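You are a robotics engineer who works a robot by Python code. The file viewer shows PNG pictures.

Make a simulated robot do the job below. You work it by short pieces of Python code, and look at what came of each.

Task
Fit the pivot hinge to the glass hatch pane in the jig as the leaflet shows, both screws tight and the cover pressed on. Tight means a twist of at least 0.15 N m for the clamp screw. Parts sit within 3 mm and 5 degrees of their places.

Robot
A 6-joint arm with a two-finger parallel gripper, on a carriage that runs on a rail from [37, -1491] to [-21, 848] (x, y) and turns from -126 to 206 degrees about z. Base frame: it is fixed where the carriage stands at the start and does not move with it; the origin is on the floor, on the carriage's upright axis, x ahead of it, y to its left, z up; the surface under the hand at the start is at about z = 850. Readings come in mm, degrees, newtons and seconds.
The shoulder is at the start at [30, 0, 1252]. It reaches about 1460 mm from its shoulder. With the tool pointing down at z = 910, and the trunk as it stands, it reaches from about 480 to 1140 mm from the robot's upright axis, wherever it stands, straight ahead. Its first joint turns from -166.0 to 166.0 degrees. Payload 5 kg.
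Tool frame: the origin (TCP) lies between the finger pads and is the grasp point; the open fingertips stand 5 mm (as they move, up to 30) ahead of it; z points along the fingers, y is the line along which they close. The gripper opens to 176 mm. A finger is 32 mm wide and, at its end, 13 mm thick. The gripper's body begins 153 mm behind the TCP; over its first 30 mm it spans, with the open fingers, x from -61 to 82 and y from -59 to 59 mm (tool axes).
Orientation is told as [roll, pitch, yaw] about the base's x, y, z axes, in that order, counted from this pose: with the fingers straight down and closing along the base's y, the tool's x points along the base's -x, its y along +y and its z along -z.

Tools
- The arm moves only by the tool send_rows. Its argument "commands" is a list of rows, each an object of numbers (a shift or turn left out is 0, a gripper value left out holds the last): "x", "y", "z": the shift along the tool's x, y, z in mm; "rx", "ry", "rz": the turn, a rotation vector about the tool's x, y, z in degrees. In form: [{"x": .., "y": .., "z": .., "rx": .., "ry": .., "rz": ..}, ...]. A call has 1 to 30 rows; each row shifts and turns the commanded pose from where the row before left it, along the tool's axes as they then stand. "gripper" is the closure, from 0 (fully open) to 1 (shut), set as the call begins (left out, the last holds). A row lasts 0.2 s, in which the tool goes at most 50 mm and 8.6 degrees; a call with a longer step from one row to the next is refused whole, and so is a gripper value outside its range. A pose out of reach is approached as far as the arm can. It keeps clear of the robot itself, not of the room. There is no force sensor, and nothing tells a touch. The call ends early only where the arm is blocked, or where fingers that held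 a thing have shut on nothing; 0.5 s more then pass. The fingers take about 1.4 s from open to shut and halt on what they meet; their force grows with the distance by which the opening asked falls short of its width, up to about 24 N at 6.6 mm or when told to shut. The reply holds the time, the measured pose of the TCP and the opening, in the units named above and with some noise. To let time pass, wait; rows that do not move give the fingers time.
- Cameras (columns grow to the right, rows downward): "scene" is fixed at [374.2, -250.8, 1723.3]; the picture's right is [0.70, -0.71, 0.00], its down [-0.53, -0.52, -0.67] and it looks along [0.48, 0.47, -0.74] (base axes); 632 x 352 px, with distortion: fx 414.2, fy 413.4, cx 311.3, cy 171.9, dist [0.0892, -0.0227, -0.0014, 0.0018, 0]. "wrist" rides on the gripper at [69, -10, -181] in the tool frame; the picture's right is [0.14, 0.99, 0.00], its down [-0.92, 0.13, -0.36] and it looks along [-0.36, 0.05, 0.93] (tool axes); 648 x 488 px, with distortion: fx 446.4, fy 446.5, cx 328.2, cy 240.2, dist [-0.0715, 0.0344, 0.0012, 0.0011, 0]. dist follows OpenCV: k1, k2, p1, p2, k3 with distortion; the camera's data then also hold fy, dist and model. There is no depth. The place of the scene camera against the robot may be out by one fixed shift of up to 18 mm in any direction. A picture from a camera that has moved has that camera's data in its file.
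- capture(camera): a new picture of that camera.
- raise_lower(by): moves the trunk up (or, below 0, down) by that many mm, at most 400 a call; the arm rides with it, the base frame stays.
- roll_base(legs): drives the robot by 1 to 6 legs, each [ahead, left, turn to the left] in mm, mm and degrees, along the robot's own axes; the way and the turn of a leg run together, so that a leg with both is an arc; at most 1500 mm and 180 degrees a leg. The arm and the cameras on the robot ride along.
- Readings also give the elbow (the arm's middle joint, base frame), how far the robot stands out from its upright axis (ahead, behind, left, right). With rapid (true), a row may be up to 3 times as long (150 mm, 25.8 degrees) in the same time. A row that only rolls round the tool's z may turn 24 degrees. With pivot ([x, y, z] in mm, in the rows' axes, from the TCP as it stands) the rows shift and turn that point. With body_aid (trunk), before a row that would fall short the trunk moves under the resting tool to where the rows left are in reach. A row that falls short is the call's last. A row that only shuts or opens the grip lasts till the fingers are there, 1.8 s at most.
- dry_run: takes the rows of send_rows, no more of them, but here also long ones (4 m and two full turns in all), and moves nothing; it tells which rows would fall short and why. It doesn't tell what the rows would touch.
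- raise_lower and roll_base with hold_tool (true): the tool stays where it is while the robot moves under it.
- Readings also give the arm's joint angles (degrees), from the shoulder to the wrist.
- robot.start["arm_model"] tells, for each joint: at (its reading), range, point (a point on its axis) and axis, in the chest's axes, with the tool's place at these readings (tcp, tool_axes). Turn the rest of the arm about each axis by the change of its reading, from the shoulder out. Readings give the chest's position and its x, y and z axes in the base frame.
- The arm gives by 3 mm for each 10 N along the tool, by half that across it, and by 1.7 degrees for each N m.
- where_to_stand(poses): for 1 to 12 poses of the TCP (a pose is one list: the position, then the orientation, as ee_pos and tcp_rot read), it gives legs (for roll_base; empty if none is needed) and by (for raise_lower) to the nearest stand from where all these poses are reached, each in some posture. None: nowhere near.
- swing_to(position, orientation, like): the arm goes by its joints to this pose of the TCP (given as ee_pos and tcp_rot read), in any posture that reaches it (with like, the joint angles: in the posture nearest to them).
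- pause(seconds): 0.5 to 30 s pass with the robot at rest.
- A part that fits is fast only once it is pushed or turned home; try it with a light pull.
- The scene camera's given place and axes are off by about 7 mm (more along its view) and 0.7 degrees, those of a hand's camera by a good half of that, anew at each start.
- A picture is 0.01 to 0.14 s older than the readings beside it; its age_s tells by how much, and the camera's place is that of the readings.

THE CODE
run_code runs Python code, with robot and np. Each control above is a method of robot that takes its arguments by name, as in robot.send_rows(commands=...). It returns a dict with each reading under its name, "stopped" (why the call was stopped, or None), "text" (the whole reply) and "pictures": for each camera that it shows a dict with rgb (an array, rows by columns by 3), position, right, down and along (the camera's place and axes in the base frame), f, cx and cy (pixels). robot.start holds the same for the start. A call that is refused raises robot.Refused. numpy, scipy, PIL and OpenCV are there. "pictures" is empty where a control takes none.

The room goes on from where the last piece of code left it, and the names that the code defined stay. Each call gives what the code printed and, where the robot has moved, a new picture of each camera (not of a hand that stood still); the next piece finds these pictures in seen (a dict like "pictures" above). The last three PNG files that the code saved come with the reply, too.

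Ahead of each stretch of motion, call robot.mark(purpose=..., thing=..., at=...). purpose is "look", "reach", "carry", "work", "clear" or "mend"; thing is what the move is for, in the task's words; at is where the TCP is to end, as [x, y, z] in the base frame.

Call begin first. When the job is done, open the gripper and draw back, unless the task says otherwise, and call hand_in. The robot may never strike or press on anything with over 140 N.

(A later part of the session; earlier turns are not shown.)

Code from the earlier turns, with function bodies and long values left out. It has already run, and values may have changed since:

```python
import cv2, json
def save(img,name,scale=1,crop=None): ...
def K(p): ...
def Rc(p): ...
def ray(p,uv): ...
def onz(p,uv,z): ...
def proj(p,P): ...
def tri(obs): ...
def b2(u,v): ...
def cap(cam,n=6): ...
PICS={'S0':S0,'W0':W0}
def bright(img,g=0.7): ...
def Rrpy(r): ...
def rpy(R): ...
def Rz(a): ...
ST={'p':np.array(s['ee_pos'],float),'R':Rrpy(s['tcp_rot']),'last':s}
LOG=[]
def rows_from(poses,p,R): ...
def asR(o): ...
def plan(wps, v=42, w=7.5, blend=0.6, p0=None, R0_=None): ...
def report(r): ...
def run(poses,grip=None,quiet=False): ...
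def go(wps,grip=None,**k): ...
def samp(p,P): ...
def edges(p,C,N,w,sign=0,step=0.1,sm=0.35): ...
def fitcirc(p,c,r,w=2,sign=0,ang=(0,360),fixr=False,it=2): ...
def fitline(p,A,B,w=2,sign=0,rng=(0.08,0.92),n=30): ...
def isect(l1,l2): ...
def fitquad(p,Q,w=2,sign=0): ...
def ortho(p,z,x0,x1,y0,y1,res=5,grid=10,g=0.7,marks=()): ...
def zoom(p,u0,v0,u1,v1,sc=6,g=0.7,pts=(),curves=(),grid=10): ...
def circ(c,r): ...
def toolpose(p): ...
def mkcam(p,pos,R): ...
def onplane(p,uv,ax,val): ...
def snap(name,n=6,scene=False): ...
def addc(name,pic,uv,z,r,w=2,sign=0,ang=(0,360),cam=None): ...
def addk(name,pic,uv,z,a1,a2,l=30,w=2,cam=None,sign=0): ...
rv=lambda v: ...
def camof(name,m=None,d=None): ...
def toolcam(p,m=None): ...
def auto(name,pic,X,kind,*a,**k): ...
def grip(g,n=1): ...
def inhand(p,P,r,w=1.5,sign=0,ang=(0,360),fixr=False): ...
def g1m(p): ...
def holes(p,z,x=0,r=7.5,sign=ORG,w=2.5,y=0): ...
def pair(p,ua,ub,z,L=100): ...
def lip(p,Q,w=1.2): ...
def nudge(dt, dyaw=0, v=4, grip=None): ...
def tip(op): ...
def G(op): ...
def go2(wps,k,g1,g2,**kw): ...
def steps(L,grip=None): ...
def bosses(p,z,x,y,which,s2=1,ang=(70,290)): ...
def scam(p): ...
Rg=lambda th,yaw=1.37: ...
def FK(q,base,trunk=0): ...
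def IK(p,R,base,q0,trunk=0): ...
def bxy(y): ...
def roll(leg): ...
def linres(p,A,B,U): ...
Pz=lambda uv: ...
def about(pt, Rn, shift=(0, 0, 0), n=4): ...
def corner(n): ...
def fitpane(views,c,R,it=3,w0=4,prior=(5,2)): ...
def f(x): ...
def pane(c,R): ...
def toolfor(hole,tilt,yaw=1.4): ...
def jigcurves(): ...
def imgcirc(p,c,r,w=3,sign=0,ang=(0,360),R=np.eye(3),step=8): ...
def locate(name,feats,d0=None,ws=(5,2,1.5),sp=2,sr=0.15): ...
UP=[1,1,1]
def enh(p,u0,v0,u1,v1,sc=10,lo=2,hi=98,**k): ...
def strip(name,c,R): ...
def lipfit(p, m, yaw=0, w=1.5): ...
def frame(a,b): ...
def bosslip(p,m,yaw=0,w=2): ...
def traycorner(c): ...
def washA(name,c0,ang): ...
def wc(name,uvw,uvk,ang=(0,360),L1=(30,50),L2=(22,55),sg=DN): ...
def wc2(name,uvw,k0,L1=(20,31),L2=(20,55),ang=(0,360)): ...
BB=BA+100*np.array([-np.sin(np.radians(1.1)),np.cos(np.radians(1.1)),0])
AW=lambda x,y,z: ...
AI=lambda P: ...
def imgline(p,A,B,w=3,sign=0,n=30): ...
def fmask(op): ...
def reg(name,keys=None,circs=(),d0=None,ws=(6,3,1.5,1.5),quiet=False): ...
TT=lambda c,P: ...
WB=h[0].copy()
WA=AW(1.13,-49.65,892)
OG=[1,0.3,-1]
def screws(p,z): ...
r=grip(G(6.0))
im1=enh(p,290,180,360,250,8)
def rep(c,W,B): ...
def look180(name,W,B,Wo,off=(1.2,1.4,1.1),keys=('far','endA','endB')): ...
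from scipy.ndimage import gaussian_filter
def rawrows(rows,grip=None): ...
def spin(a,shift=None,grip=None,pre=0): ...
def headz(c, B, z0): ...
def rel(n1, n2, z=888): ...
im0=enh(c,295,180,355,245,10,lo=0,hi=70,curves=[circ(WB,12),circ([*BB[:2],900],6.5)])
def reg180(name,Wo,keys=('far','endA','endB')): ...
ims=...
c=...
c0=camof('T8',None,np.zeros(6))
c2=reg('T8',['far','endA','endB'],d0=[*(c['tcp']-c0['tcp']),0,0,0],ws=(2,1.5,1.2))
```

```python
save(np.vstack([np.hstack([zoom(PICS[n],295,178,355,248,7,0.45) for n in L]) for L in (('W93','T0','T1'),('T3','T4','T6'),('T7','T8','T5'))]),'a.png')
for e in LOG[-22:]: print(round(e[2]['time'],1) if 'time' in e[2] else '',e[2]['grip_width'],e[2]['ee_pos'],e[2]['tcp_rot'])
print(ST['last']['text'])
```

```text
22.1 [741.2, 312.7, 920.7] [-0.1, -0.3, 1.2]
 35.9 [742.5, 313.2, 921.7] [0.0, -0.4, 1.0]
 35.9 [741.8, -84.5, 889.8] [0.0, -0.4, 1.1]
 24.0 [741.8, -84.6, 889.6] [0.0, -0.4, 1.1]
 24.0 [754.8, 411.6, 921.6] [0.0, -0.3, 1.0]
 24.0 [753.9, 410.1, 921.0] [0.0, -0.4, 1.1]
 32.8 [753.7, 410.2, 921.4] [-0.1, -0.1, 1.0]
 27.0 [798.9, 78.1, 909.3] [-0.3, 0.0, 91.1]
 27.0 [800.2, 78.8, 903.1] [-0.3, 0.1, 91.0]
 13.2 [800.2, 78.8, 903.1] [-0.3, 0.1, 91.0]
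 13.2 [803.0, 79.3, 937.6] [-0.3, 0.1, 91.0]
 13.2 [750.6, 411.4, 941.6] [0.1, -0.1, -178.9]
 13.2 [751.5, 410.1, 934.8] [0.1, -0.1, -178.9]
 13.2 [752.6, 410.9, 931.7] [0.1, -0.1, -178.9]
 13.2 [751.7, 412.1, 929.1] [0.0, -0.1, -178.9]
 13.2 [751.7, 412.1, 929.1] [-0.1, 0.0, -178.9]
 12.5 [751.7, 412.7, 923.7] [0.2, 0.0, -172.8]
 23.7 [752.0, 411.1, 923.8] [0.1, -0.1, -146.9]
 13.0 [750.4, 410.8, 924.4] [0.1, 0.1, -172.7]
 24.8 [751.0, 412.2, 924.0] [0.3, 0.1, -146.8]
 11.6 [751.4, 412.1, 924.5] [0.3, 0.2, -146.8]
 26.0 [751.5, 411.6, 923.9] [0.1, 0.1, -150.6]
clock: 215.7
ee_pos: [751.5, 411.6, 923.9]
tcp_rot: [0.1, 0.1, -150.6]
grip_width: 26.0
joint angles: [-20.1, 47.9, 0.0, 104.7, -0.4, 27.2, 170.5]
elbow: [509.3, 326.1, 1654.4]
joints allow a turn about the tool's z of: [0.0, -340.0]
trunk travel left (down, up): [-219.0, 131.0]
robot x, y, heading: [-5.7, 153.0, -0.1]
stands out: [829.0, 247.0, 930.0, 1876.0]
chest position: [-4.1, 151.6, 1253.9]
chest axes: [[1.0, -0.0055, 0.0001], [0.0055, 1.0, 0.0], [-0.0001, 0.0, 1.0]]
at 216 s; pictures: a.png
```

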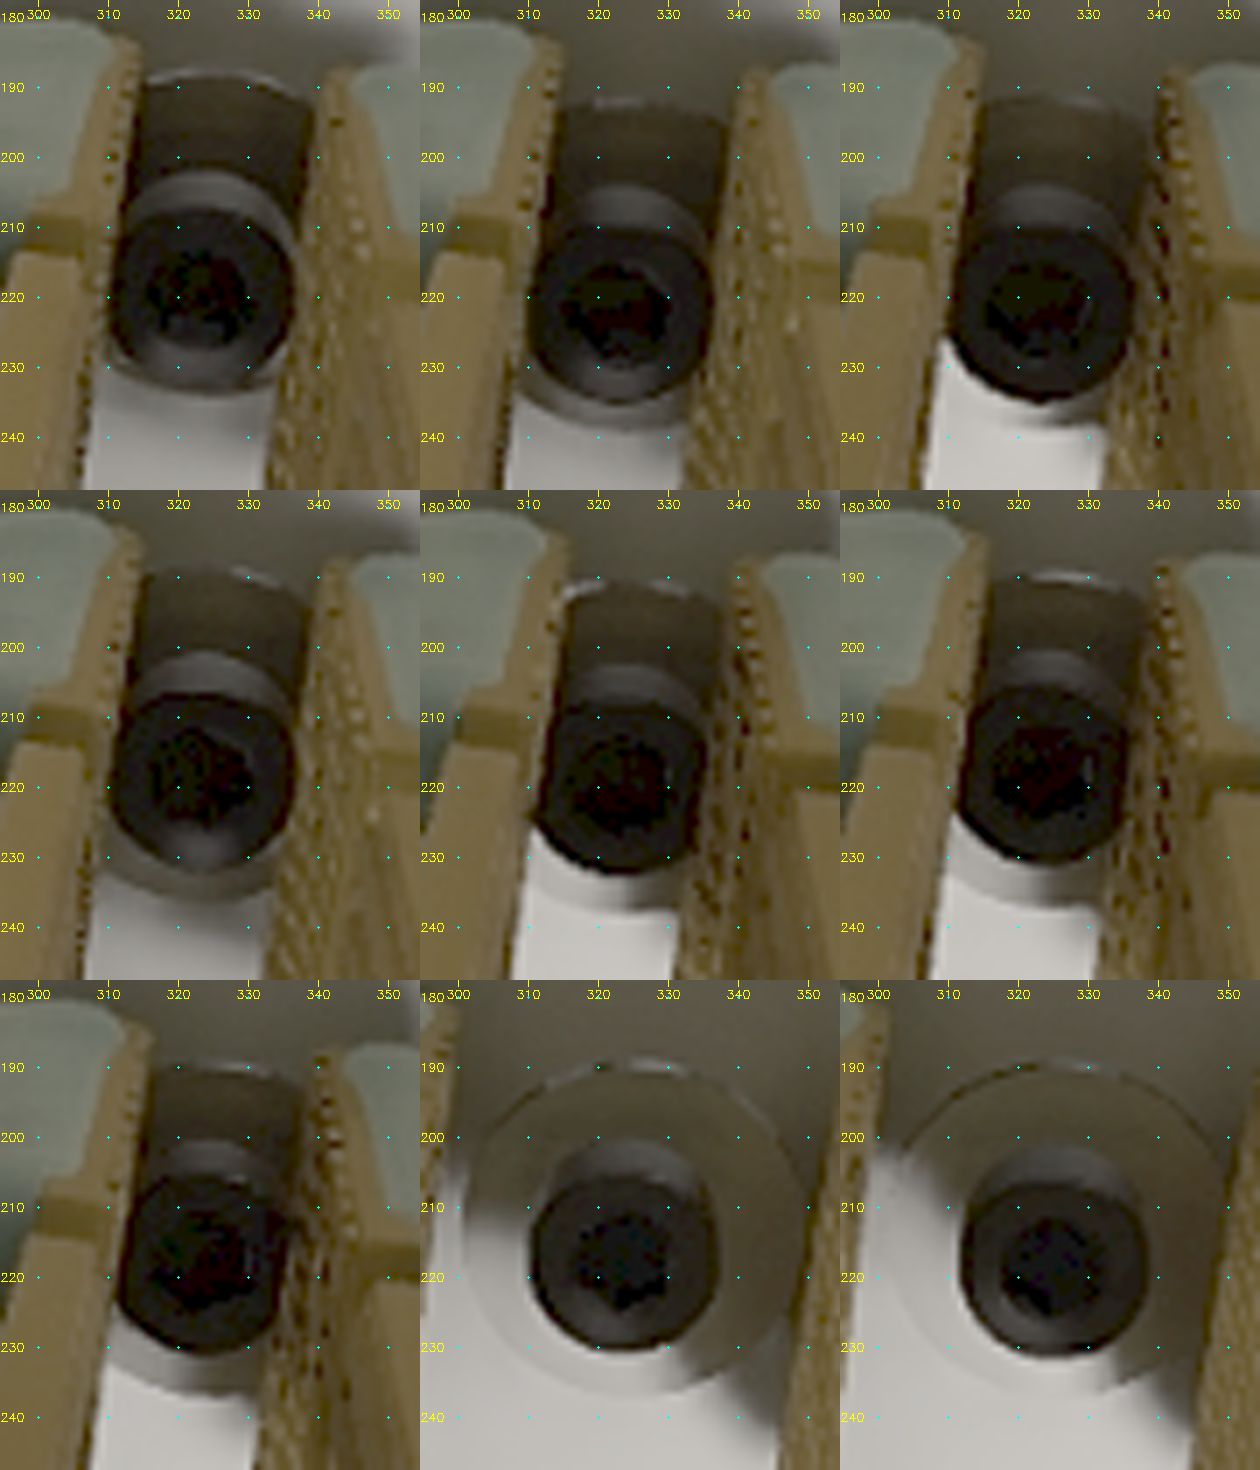

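```python
spin(-300)
snap('T9',12);c=reg180('T9',WA);print(TT(c,BB),headz(c,BB,900.5))
grip(G(4));snap('T10',8)
spin(95);snap('T11',8)
save(np.hstack([zoom(PICS[n],295,178,355,248,7,0.45) for n in ('T9','T10','T11')]),'a.png')
```

```text
t 219.5 cmd [750.64 410.63 922.7 ] [  0.    0.  149.4] | meas [751.2, 410.8, 924.0] [-0.2, 0.0, 149.7] grip 26.0 J [-19.9, 48.0, 0.0, 104.5, 0.3, 27.3, -130.4]  
T9 cam-derived TCP [752.49 411.25 922.47] [ -0.17   0.   149.67] minus cmd [ 1.84  0.62 -0.23] [ 0.15 -0.09  0.27]
T9 d [ 0.16 -0.86  0.95 -0.12 -0.05  0.08] tcp [752.65 410.39 923.42] [ -0.1    0.1  149.75] minus cmd [ 2.01 -0.24  0.72]
  res [('far', 27, -0.2, 0.2), ('endA', 30, 0.1, 0.1), ('c', 45, 0.0, 0.2)]
[-0.92 -0.47 36.92] [900.9 900.4]
t 220.3 cmd [750.64 410.63 922.7 ] [  0.    0.  149.4] | meas [752.2, 410.2, 924.3] [-0.3, 0.1, 149.6] grip 11.6 J [-19.9, 48.0, 0.0, 104.5, 0.3, 27.2, -130.2]  
T10 cam-derived TCP [751.41 410.22 923.21] [ -0.25   0.04 149.64] minus cmd [ 0.77 -0.41  0.51] [ 0.19 -0.16  0.24]
t 221.8 cmd [750.64 410.63 922.7 ] [ 0.   0.  54.4] | meas [750.9, 410.4, 923.8] [-0.3, 0.2, 54.3] grip 11.6 J [-20.1, 48.0, 0.0, 104.5, -0.7, 27.4, -33.7]  
T11 cam-derived TCP [751.21 410.52 923.07] [-0.35  0.14 54.17] minus cmd [ 0.56 -0.11  0.37] [-0.32 -0.2  -0.23]
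at 222 s; pictures: scene, wrist, a.png
```

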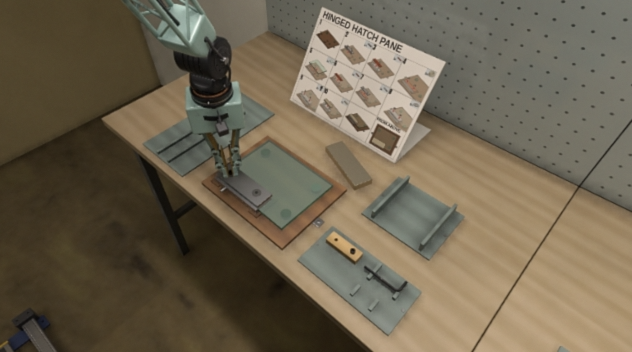

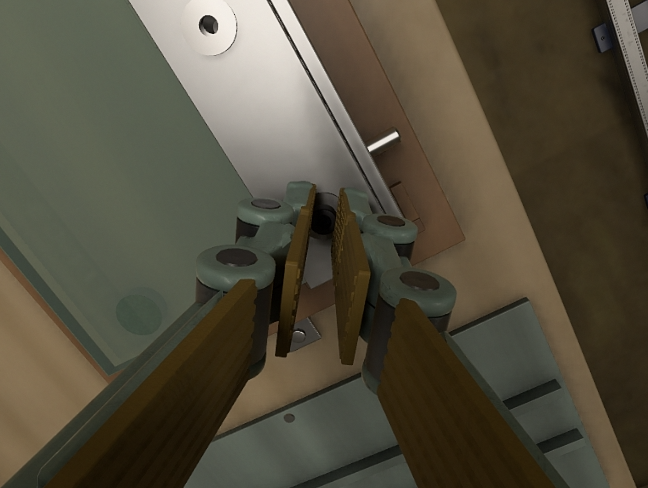

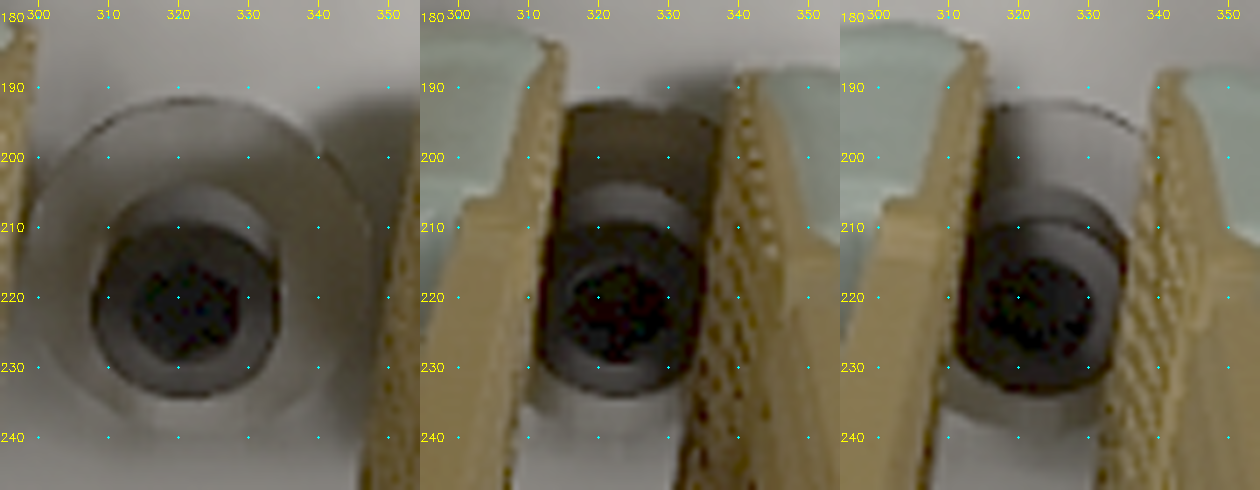

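```python
snap('T11',40)
def hexang(name,z=23.0,show=False):
    p=PICS[name];tc=toolcam(p)
    a=np.radians(np.arange(0,360,5));N=np.c_[np.cos(a),np.sin(a),0*a];best=None
    for x in np.arange(-2,2.01,0.1):
        for y in np.arange(-1.5,1.51,0.1):
            I=samp(tc,np.array([x,y,z])+N[:,None,:]*np.array([2.9,3.9])[None,:,None]).mean(2);s=np.log((I[:,1]+4)/(I[:,0]+4)).mean()
            if best is None or s>best[0]: best=(s,x,y)
    c=np.array([best[1],best[2],z]);rr=np.arange(2.4,4.61,0.1)
    I=samp(tc,c+N[:,None,:]*rr[None,:,None])@[0.3,0.59,0.11]
    v=I[:,(rr>2.95)&(rr<3.65)].mean(1)/(I[:,rr>3.95].mean(1)+1);F=(v*np.exp(6j*a)).mean();Fs=[abs((v*np.exp(k*1j*a)).mean()) for k in (4,5,7,8)]
    g=np.arange(-7,7,0.05);X,Y=np.meshgrid(-g,g,indexing='ij');im=samp(tc,c+np.stack([X,Y,0*X],-1))@[0.3,0.59,0.11];ref=np.median(I[:,rr>3.95])
    im=np.clip(im/ref*190,0,255).astype(np.uint8);cv2.putText(im,name,(3,18),0,0.6,0,2)
    print(name,'centre',c[:2],'flat at %.0f'%(np.degrees(np.angle(F))/6%60),'amp %.3f'%abs(F),'others',np.round(Fs,3),'yaw %.1f'%rpy(p['cmd'][1])[2]);return im
L=['W88','W93','W94','W95','W96','W97','T0','T1','T2','W98','T3','T4','T5','T8','T9','T10','T11']
ims=[hexang(n) for n in L];ims+=[ims[0]*0]
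save(np.vstack([np.hstack(ims[i:i+6]) for i in (0,6,12)]),'a.png')
```

```text
T11 cam-derived TCP [751.21 410.52 923.07] [-0.35  0.14 54.17] minus cmd [ 0.56 -0.11  0.37] [-0.32 -0.2  -0.23]
W88 centre [ 0.  -0.1] flat at 26 amp 0.008 others [0.01 0.02 0.02 0.03] yaw 91.0
W93 centre [-0.3 -0.1] flat at 3 amp 0.034 others [0.03 0.02 0.02 0.02] yaw -179.0
W94 centre [-2.  -1.5] flat at 12 amp 0.007 others [0.06 0.06 0.02 0.01] yaw -147.0
W95 centre [-1.2 -1. ] flat at 22 amp 0.028 others [0.01 0.04 0.02 0.01] yaw -173.0
W96 centre [-0.6  0. ] flat at 5 amp 0.055 others [0.03 0.01 0.01 0.02] yaw -173.0
W97 centre [-1.2  0.2] flat at 37 amp 0.037 others [0.01 0.02 0.01 0.02] yaw -173.0
T0 centre [-1.3 -0.1] flat at 42 amp 0.023 others [0.06 0.03 0.01 0.04] yaw -173.0
T1 centre [-0.7 -0.5] flat at 29 amp 0.031 others [0.04 0.02 0.02 0.02] yaw -147.0
T2 centre [-0.6 -0.2] flat at 36 amp 0.025 others [0.02 0.02 0.02 0.01] yaw -147.0
W98 centre [ 0.6 -0.8] flat at 10 amp 0.036 others [0.01 0.02 0.02 0.01] yaw -173.0
T3 centre [ 0.4 -0.3] flat at 12 amp 0.038 others [0.04 0.01 0.04 0.02] yaw -173.0
T4 centre [-2.  -1.5] flat at 14 amp 0.022 others [0.05 0.02 0.03 0.01] yaw -147.0
T5 centre [-1.5 -1.5] flat at 13 amp 0.083 others [0.16 0.01 0.02 0.03] yaw -147.0
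T8 centre [-2.  -0.9] flat at 43 amp 0.089 others [0.15 0.02 0.02 0.02] yaw -150.6
T9 centre [-1.3 -0.8] flat at 30 amp 0.019 others [0.01 0.01 0.02 0.01] yaw 149.4
T10 centre [-1.3 -0.1] flat at 47 amp 0.006 others [0.04 0.03 0.04 0.03] yaw 149.4
T11 centre [-0.7  0.3] flat at 32 amp 0.027 others [0.01 0.01 0.03 0.01] yaw 54.4
at 222 s; pictures: a.png
```

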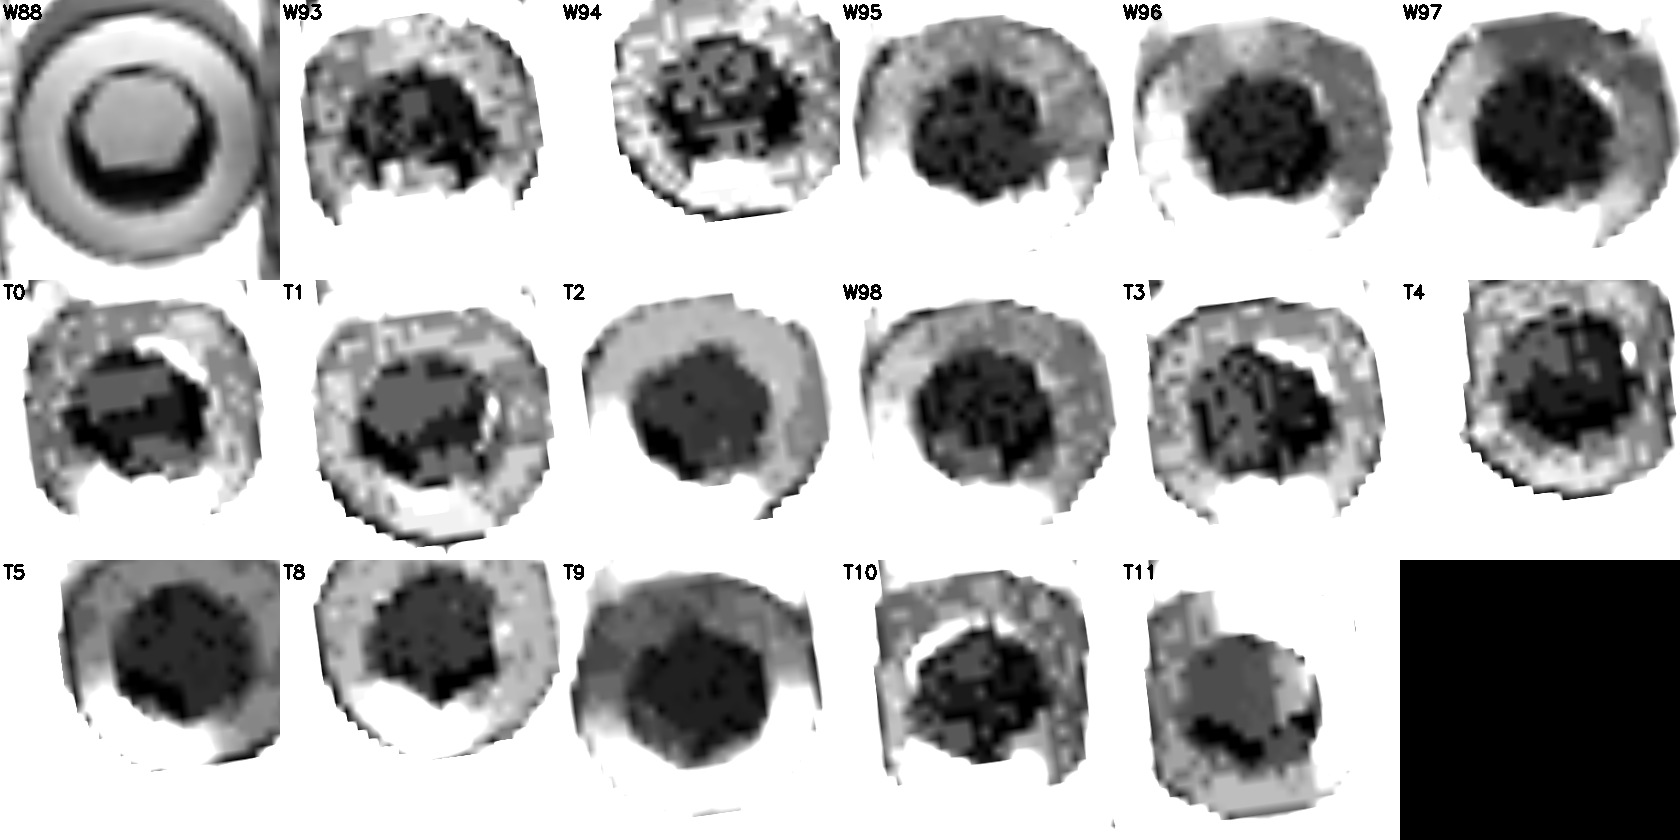

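```python
rawrows([{'rz':a} for a in (15,20,20,14,8,3)]);snap('T12',30)
save(np.hstack([hexang('T11'),hexang('T12')]),'a.png',2)
```

```text
t 223.3 cmd [750.64 410.63 922.7 ] [  0.    0.  -25.6] | meas [750.3, 411.7, 924.0] [-0.1, -0.3, -25.6] grip 12.3 J [-20.2, 48.0, 0.0, 104.5, -0.8, 27.4, 46.2]  
T12 cam-derived TCP [751.94 410.17 922.6 ] [ -0.21  -0.44 -25.59] minus cmd [ 1.3  -0.46 -0.1 ] [-0.38 -0.31  0.  ]
T11 centre [-0.7  0.3] flat at 32 amp 0.027 others [0.01 0.01 0.03 0.01] yaw 54.4
T12 centre [-0.1 -0.2] flat at 40 amp 0.029 others [0.04 0.04 0.02 0.03] yaw -25.6
at 223 s; pictures: scene, wrist, a.png
```

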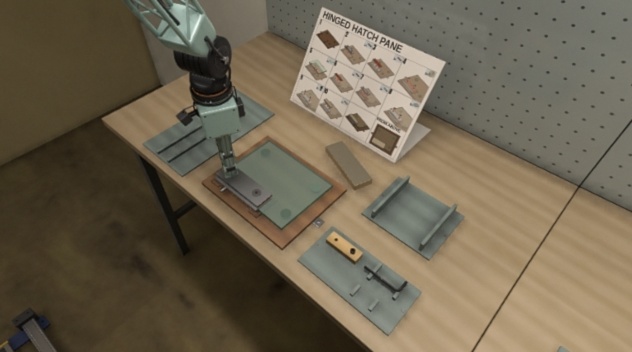

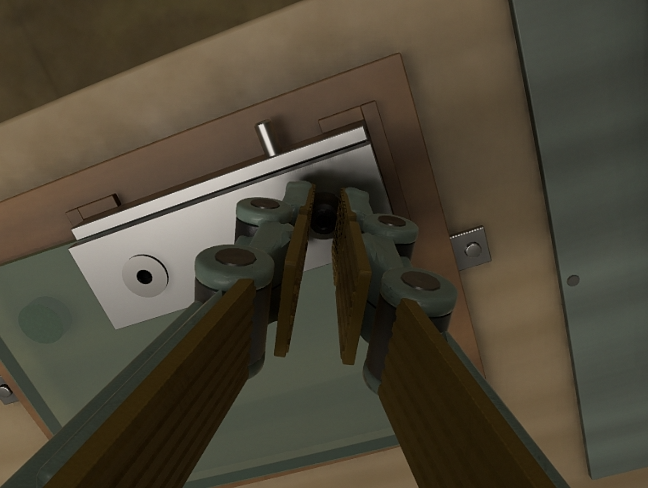

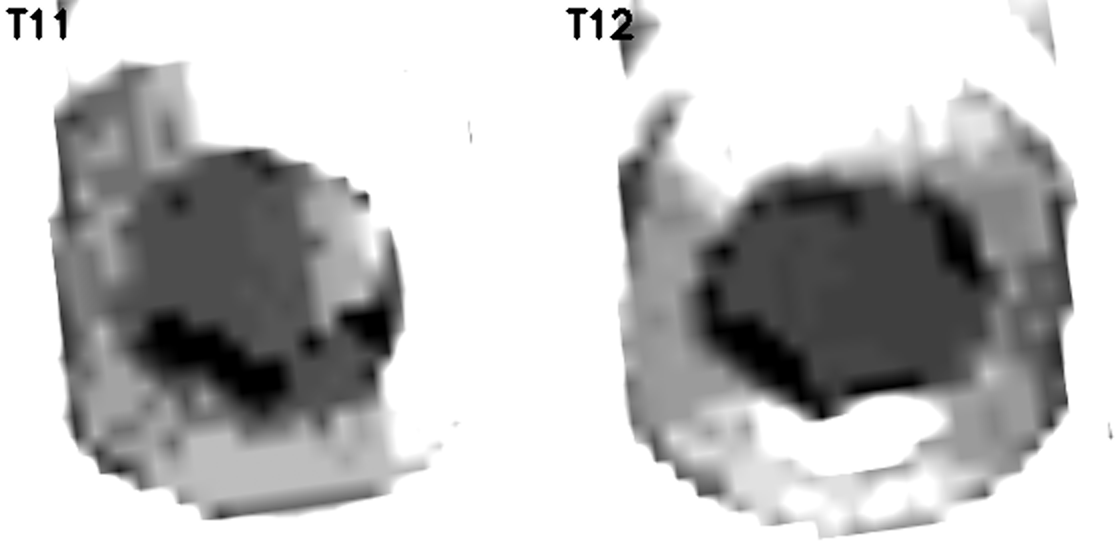

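```python
rawrows([{'rz':a} for a in (6,7,5,3,1)]);snap('T13',30)
grip(G(26));snap('T14',30)
rel('T13','T14')
for a in ('T12','T13','T14'): c=reg180(a,WA,keys=('near','endA','endB','jnear','jright'))
print(headz(c,BB,900.5))
save(np.hstack([hexang('T12'),hexang('T13'),hexang('T14')]),'a.png',2)
save(zoom(c,290,175,360,250,10,0.45,curves=[circ(WB,12),circ([*BB[:2],900],6.5)]),'b.png')
```

```text
t 224.5 cmd [750.64 410.63 922.7 ] [  0.    0.  -47.6] | meas [750.6, 411.3, 924.4] [0.5, -0.2, -47.4] grip 12.3 J [-20.0, 47.9, 0.0, 104.9, 0.0, 26.7, 67.1]  
T13 cam-derived TCP [751.31 410.77 923.81] [  0.55  -0.34 -47.4 ] minus cmd [0.66 0.14 1.11] [ 0.12 -0.63  0.2 ]
t 225.3 cmd [750.64 410.63 922.7 ] [  0.    0.  -47.6] | meas [751.6, 410.1, 924.0] [-0.1, -0.2, -47.4] grip 26.2 J [-20.0, 48.0, 0.0, 104.5, -0.1, 27.5, 67.2]  
T14 cam-derived TCP [751.85 409.05 923.3 ] [ -0.05  -0.17 -47.43] minus cmd [ 1.21 -1.58  0.6 ] [-0.16 -0.08  0.17]
hand moved (tool axes) mm [-0.18 -0.39  0.14] deg [ 0.51 -0.01  0.02] n 23 res 0.09 twist about 0.01 N m
T12 d [-0.9   1.53  1.91 -0.03 -0.08 -0.13] tcp [751.05 411.7  924.51] [ -0.21  -0.52 -25.72] minus cmd [0.4  1.07 1.81]
  res [('near', 29, -0.09, 0.09), ('endA', 30, 0.21, 0.21), ('endB', 19, 0.41, 0.41), ('jnear', 19, 0.07, 0.51), ('jright', 19, -0.34, 0.34), ('c', 45, 0.1, 0.32)]
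T13 d [ 0.04  0.48  0.32  0.32 -0.21  0.13] tcp [751.35 411.25 924.13] [  0.92  -0.25 -47.27] minus cmd [0.7  0.62 1.43]
  res [('near', 19, -0.22, 0.22), ('endB', 30, 0.11, 0.15), ('jnear', 26, 0.08, 0.08), ('jright', 30, -0.24, 0.34)]
T14 d [-0.24  0.27 -1.   -0.13 -0.06  0.08] tcp [751.61 409.32 922.3 ] [ -0.09  -0.31 -47.35] minus cmd [ 0.97 -1.31 -0.4 ]
  res [('near', 13, -0.26, 0.26), ('endA', 2, 0.5, 0.5), ('endB', 17, -0.25, 0.35), ('jnear', 27, 0.06, 0.17), ('jright', 7, 0.84, 0.84)]
[900.4 901.5]
T12 centre [-0.1 -0.2] flat at 40 amp 0.029 others [0.04 0.04 0.02 0.03] yaw -25.6
T13 centre [-2.   1.5] flat at 45 amp 0.042 others [0.09 0.02 0.02 0.01] yaw -47.6
T14 centre [0.4 0.6] flat at 10 amp 0.006 others [0.04 0.   0.03 0.02] yaw -47.6
at 225 s; pictures: scene, wrist, a.png, b.png
```

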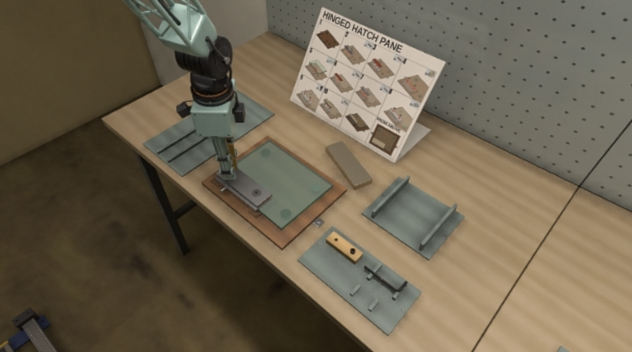

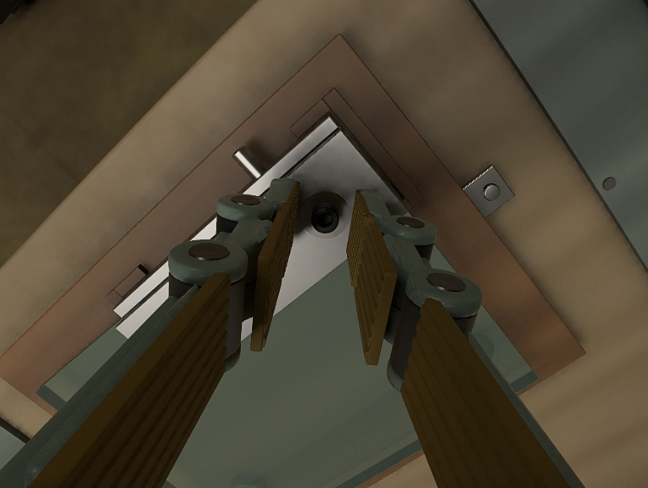

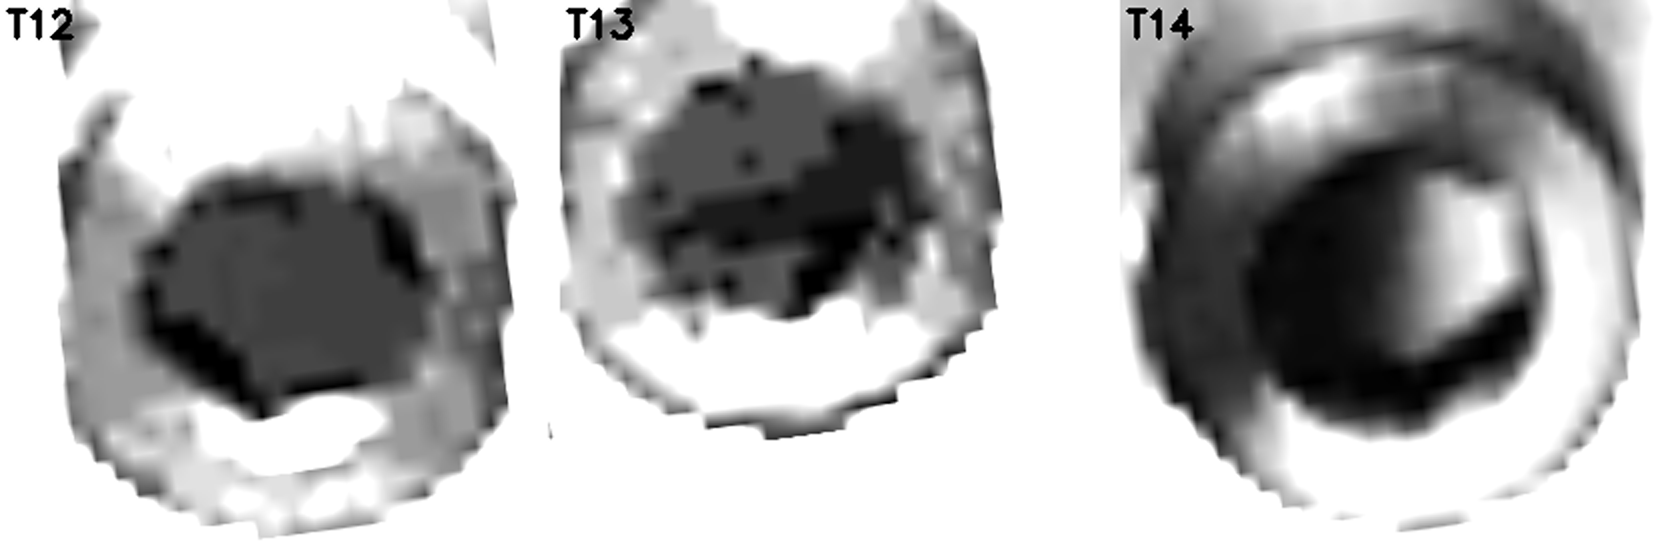

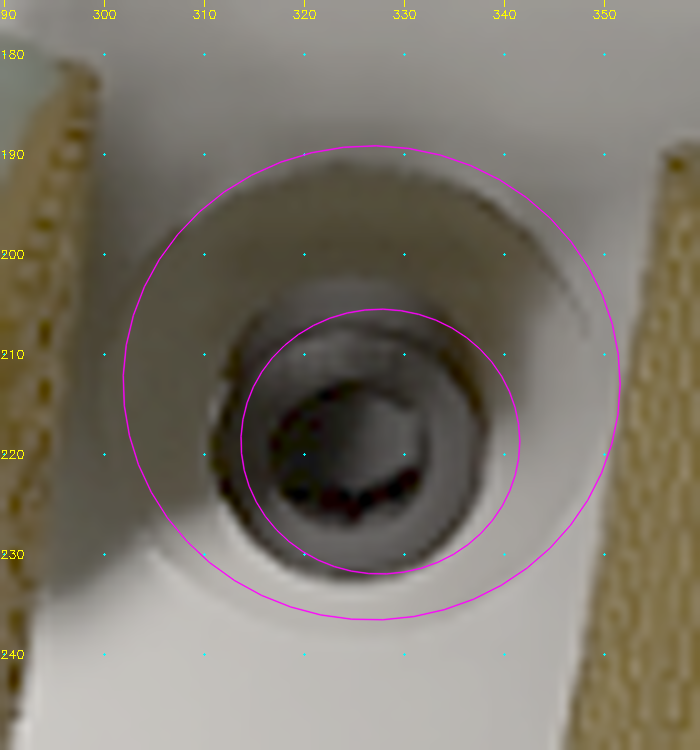

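```python
rawrows([{'rz':-8.}])
grip(G(3));snap('T15',12)
rawrows([{'rz':a} for a in (1.5,1.5,1.5,1.0,0.5,0,0,0)]);snap('T16',12)
grip(G(26),2);snap('T17',20)
rel('T15','T16');rel('T16','T17')
save(np.hstack([hexang('T14'),hexang('T17')]),'a.png',2)
```

```text
t 225.8 cmd [750.64 410.63 922.7 ] [  0.    0.  -39.6] | meas [751.7, 410.0, 924.0] [0.1, -0.1, -39.6] grip 26.2 J [-20.0, 48.0, 0.0, 104.5, -0.1, 27.4, 59.4]  
t 226.5 cmd [750.64 410.63 922.7 ] [  0.    0.  -39.6] | meas [752.0, 410.5, 923.9] [0.0, -0.1, -39.5] grip 11.3 J [-20.0, 48.0, 0.0, 104.5, -0.1, 27.3, 59.2]  
T15 cam-derived TCP [752.87 410.56 924.07] [  0.12  -0.2  -39.47] minus cmd [ 2.23 -0.07  1.37] [-0.04 -0.23  0.13]
t 228.2 cmd [750.64 410.63 922.7 ] [  0.    0.  -45.6] | meas [752.0, 410.4, 924.0] [0.1, -0.2, -45.2] grip 11.8 J [-20.0, 48.0, 0.0, 104.5, 0.0, 27.4, 64.9]  
T16 cam-derived TCP [750.85 410.   923.3 ] [  0.08  -0.15 -45.14] minus cmd [ 0.21 -0.63  0.6 ] [-0.05 -0.17  0.46]
t 229.2 cmd [750.64 410.63 922.7 ] [  0.    0.  -45.6] | meas [752.1, 410.3, 924.1] [0.3, 0.0, -45.7] grip 26.2 J [-20.0, 47.9, 0.0, 104.6, 0.2, 27.1, 65.2]  
T17 cam-derived TCP [750.85 409.9  923.4 ] [  0.28  -0.12 -45.66] minus cmd [ 0.21 -0.73  0.7 ] [ 0.11 -0.29 -0.06]
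hand moved (tool axes) mm [-0.35 -0.13  0.09] deg [-0.03  0.14  5.56] n 26 res 0.42 twist about 3.27 N m
hand moved (tool axes) mm [0.01 0.06 0.02] deg [-0.08 -0.19  0.55] n 22 res 0.05 twist about 0.33 N m
T14 centre [0.4 0.6] flat at 10 amp 0.006 others [0.04 0.   0.03 0.02] yaw -47.6
T17 centre [0.7 0.1] flat at 37 amp 0.033 others [0.02 0.03 0.02 0.01] yaw -45.6
at 229 s; pictures: scene, wrist, a.png
```

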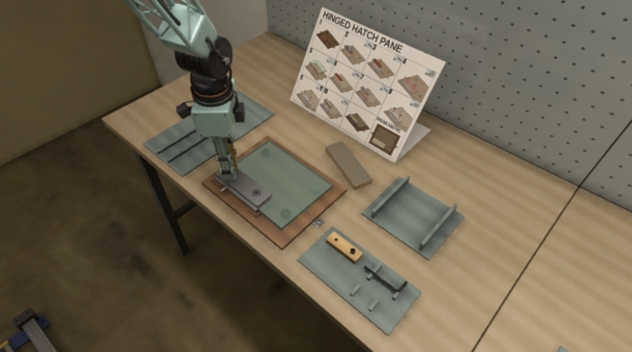

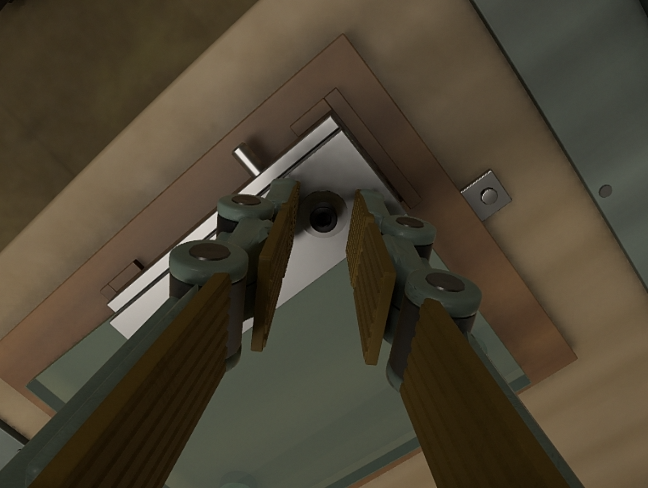

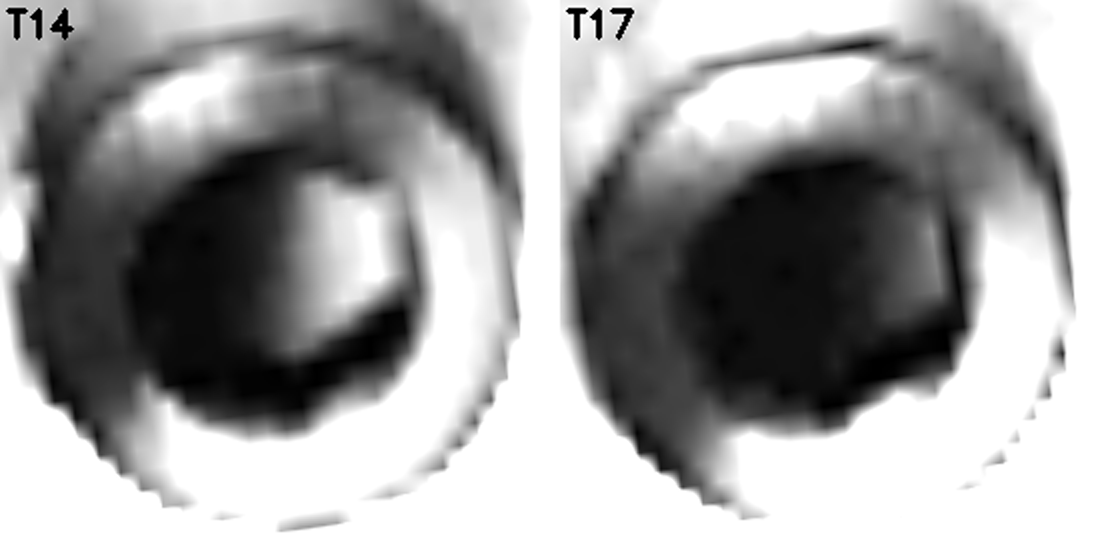

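```python
tc=toolcam(PICS['W86']);c0=np.array([50.06,-0.12,23.0])
a=np.radians(np.arange(0,360,5));N=np.c_[np.cos(a),np.sin(a),0*a]
for nm,tc_,cc in (('second',tc,c0+[0,0,4.5]),('second',toolcam(PICS['W85']),np.array([50.15,-1.79,34.2])),('first',toolcam(PICS['W88']),np.array([0.07,0,27.5]))):
    v=(samp(tc_,cc+N[:,None,:]*np.arange(2.8,3.31,0.1)[None,:,None])@[0.3,0.59,0.11]).mean(1);F=(v*np.exp(6j*a)).mean();print(nm,'vertex at tool angle %.1f'%(np.degrees(np.angle(F))/6),abs(F))
g=np.arange(-7,7,0.025);X_,Y_=np.meshgrid(-g,g,indexing='ij')
save(np.clip(samp(tc,c0+np.stack([X_,Y_,0*X_],-1))*3,0,255).astype(np.uint8),'a.png')
```

```text
second vertex at tool angle 29.5 4.460599706007296
second vertex at tool angle 29.7 4.109875429996323
first vertex at tool angle -20.2 0.35800963325897006
at 229 s; pictures: a.png
```

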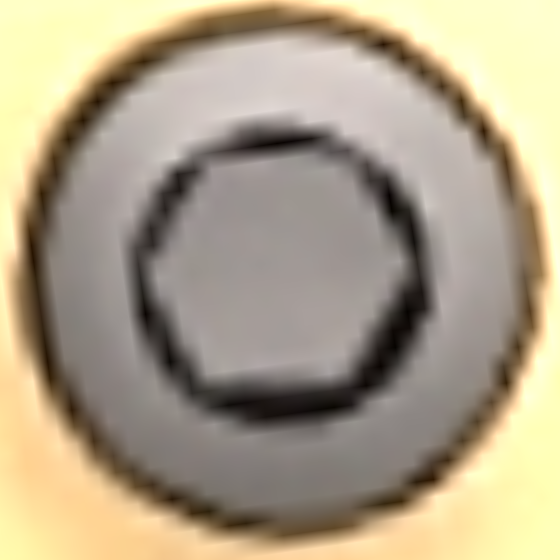

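```python
robot.mark(purpose='reach',thing='second screw',at=[801.0,28.0,902.0])
p0=ST['p'].copy()
P=plan([(p0+[0,0,18],None,10),([758,360,955],[0,0,-30],36),([800.7,42,934],[0,0,57],42),([800.7,27.8,920],[0,0,61.3],14),([800.7,27.8,908],None,8)],w=8.4)
print(len(P));run(P)
p=snap('W99');save(bright(p['rgb'],0.7),'a.png',2)
def screw2(p,z):
    tc=toolcam(p);a=fitcirc(tc,[0,0,z],6.5,2.5,OG,ang=(85,275),fixr=True,it=3)
    b=fitcirc(tc,a[0]+[-43.3,25,7.7],4.3,2.5,OG,it=3);print(a,b,np.linalg.norm((a[0]-b[0])[:2]))
try: screw2(p,29.6)
except Exception as e: print(e)
```

```text
19
t 233.3 cmd [800.7  27.8 908. ] [ 0.   0.  61.3] | meas [799.8, 28.1, 907.3] [0.0, -0.3, 61.3] grip 26.2 J [8.9, 49.8, 0.0, 102.6, 0.7, 27.6, -71.1]  
W99 cam-derived TCP [800.01  29.21 908.81] [ 0.01 -0.42 61.31] minus cmd [-0.69  1.41  0.81] [ 0.37 -0.19  0.01]
(array([-1.47, -1.47, 29.6 ]), 6.5, np.float64(0.052147495873546834)) (array([-44.52,  23.83,  37.3 ]), np.float64(4.631514477113119), np.float64(0.10532959061982528)) 49.93872394998288
at 233 s; pictures: scene, wrist, a.png
```

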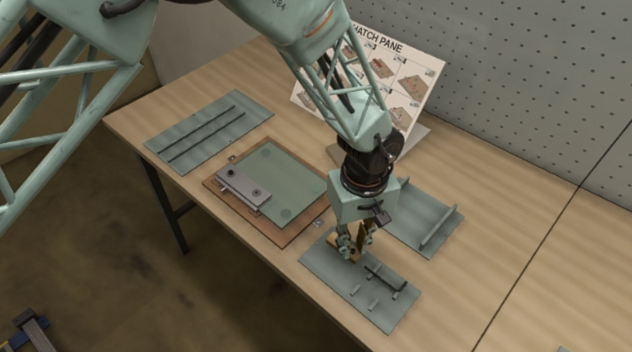

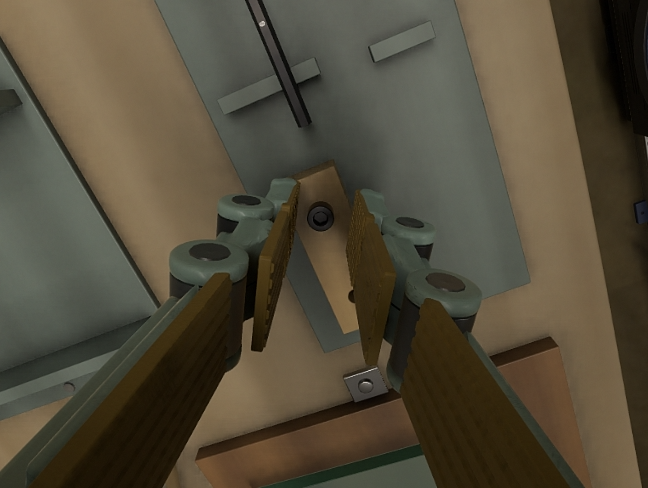

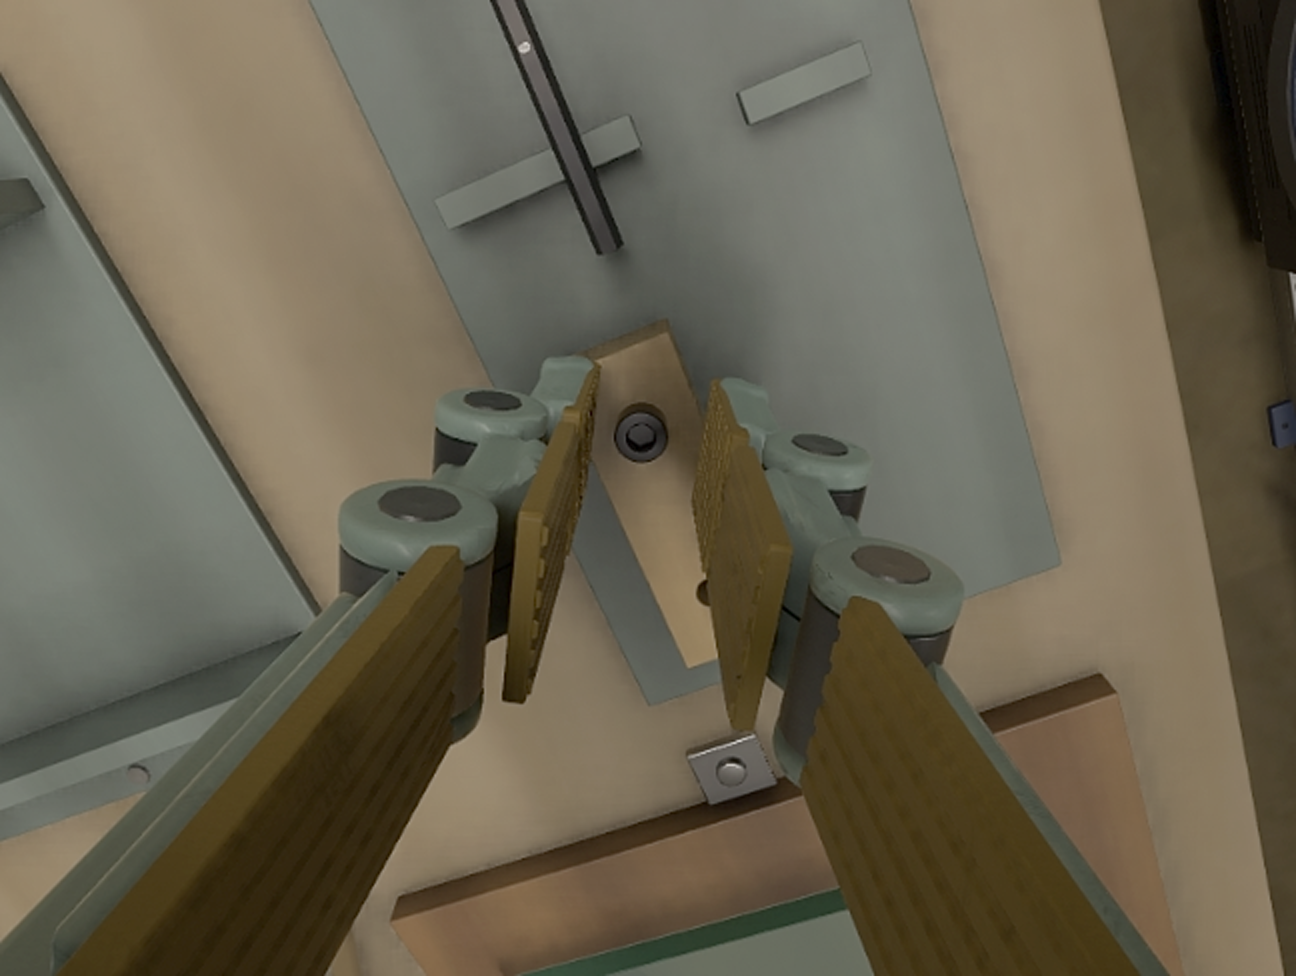

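```python
nudge([-1.0,-1.3,6.2],v=4)
p=snap('W100');a=fitcirc(toolcam(p),[0,0,23.0],6.5,2.5,OG,ang=(85,275),fixr=True,it=3);print(a)
assert abs(a[0][0])<1.3 and abs(a[0][1])<1.2
r=grip(G(4.0));p=snap('W101');print(fitcirc(toolcam(p),[a[0][0],0,23.0],6.5,1.0,OG,ang=(130,230),fixr=True))
im1=enh(p,295,180,355,250,8)
assert r['grip_width']>9.5
robot.mark(purpose='carry',thing='second screw',at=[754.0,311.0,929.0])
p0=ST['p'].copy()
P=plan([(p0+[0,0,22],None,8),(p0+[0,0,34],None,14),([794,90,958],[0,0,88],36),([754.5,300,958],[0,0,177],40),([753.05,310.6,950],[0,0,181.3],12),([753.05,310.6,940.0],None,6)],w=8.4)
print(len(P));run(P)
p=snap('W102',10);save(bright(p['rgb'],0.7),'a.png',2)
save(np.hstack([im1,zoom(p,295,180,355,250,8,0.45)]),'b.png')
```

```text
t 234.2 cmd [802.32  28.05 901.8 ] [ 0.   0.  61.3] | meas [802.6, 29.1, 903.4] [0.0, -0.3, 61.3] grip 26.2 J [8.8, 50.3, 0.0, 102.1, 0.5, 27.5, -70.8]  
W100 cam-derived TCP [803.96  29.72 902.67] [ 0.03 -0.38 61.27] minus cmd [1.64 1.66 0.87] [ 0.35 -0.16 -0.03]
(array([ 1.12,  1.28, 23.  ]), 6.5, np.float64(0.042258902634862316))
Traceback (most recent call last):
  File "code141", line 3, in <module>
    assert abs(a[0][0])<1.3 and abs(a[0][1])<1.2
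           ^^^^^^^^^^^^^^^^^^^^^^^^^^^^^^^^^^^^^
AssertionError
at 234 s; pictures: scene, wrist
```

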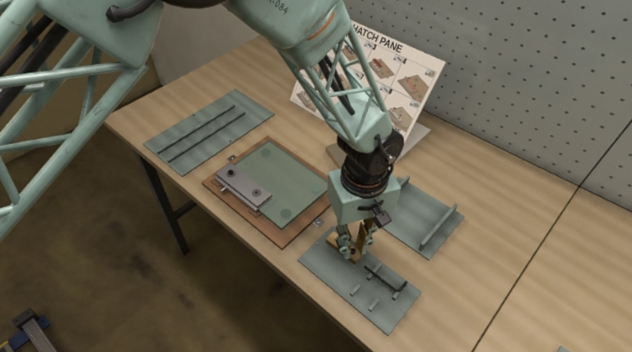

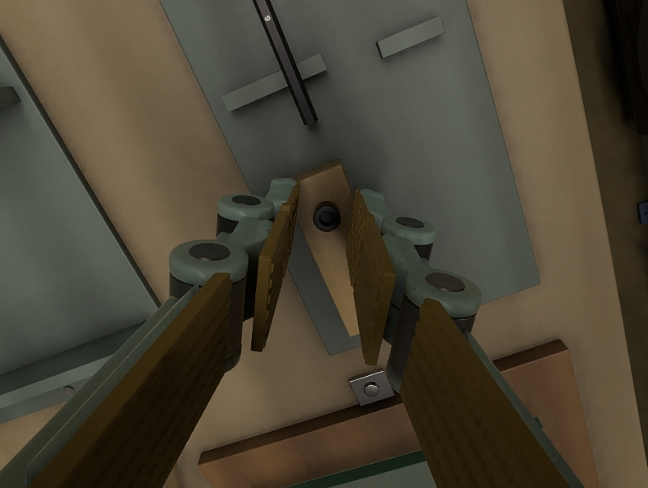

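```python
steps([[0.9,0.8,0]])
p=snap('W100');a=fitcirc(toolcam(p),[0,0,23.0],6.5,2.5,OG,ang=(85,275),fixr=True,it=3);print(a)
```

```text
t 234.9 cmd [801.19  27.65 901.8 ] [ 0.   0.  61.3] | meas [801.7, 28.3, 903.3] [-0.2, -0.3, 61.3] grip 26.2 J [8.8, 50.2, 0.0, 102.4, 0.6, 27.2, -70.9]  
W100 cam-derived TCP [802.43  28.93 903.4 ] [-0.26 -0.36 61.28] minus cmd [1.25 1.28 1.6 ] [ 0.19 -0.41 -0.03]
(array([ 0.54,  0.22, 23.  ]), 6.5, np.float64(0.043830631059099456))
at 235 s; pictures: scene, wrist
```

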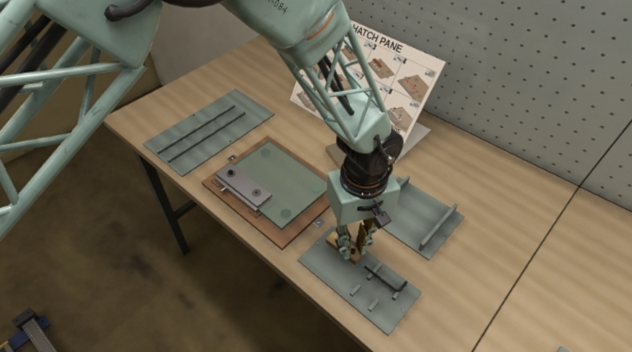

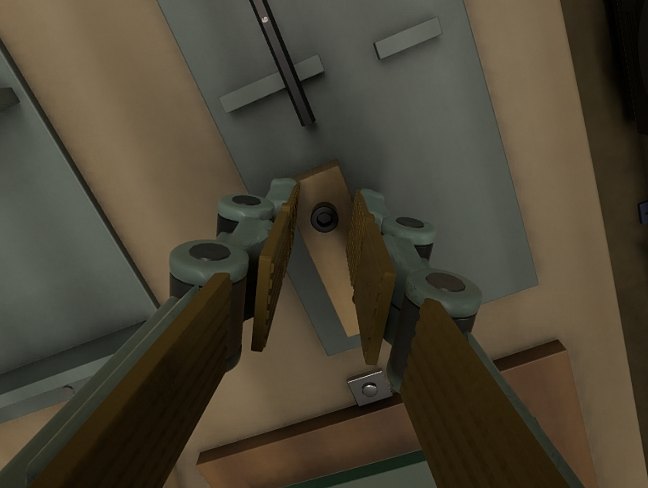

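```python
r=grip(G(4.0));p=snap('W101');print(fitcirc(toolcam(p),[a[0][0],0,23.0],6.5,1.0,OG,ang=(130,230),fixr=True))
im1=enh(p,295,180,355,250,8)
assert r['grip_width']>9.5
robot.mark(purpose='carry',thing='second screw',at=[754.0,311.0,929.0])
p0=ST['p'].copy()
P=plan([(p0+[0,0,22],None,8),(p0+[0,0,34],None,14),([794,90,958],[0,0,88],36),([754.3,300,958],[0,0,177],40),([752.7,310.6,950],[0,0,181.3],12),([752.7,310.6,940.0],None,6)],w=8.4)
print(len(P));run(P)
p=snap('W102',10);save(bright(p['rgb'],0.7),'a.png',2)
save(np.hstack([im1,zoom(p,295,180,355,250,8,0.45)]),'b.png')
```

```text
t 235.6 cmd [801.19  27.65 901.8 ] [ 0.   0.  61.3] | meas [802.1, 28.3, 903.5] [-0.2, -0.3, 61.3] grip 11.5 J [8.8, 50.2, 0.0, 102.3, 0.6, 27.2, -70.9]  
W101 cam-derived TCP [802.74  28.92 903.5 ] [-0.27 -0.36 61.28] minus cmd [1.55 1.28 1.7 ] [ 0.19 -0.41 -0.03]
(array([ 0.83,  0.01, 23.  ]), 6.5, np.float64(0.032721390464809375))
22
t 240.3 cmd [752.7 310.6 940. ] [   0.     0.  -178.7] | meas [751.8, 311.0, 941.5] [-0.3, 0.1, -178.9] grip 11.5 J [-12.6, 45.4, 0.0, 108.4, 0.5, 26.1, -169.2]  
W102 cam-derived TCP [750.77 311.12 942.25] [  -0.25    0.09 -178.93] minus cmd [-1.93  0.52  2.25] [ 0.26 -0.09 -0.23]
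at 240 s; pictures: scene, wrist, a.png, b.png
```

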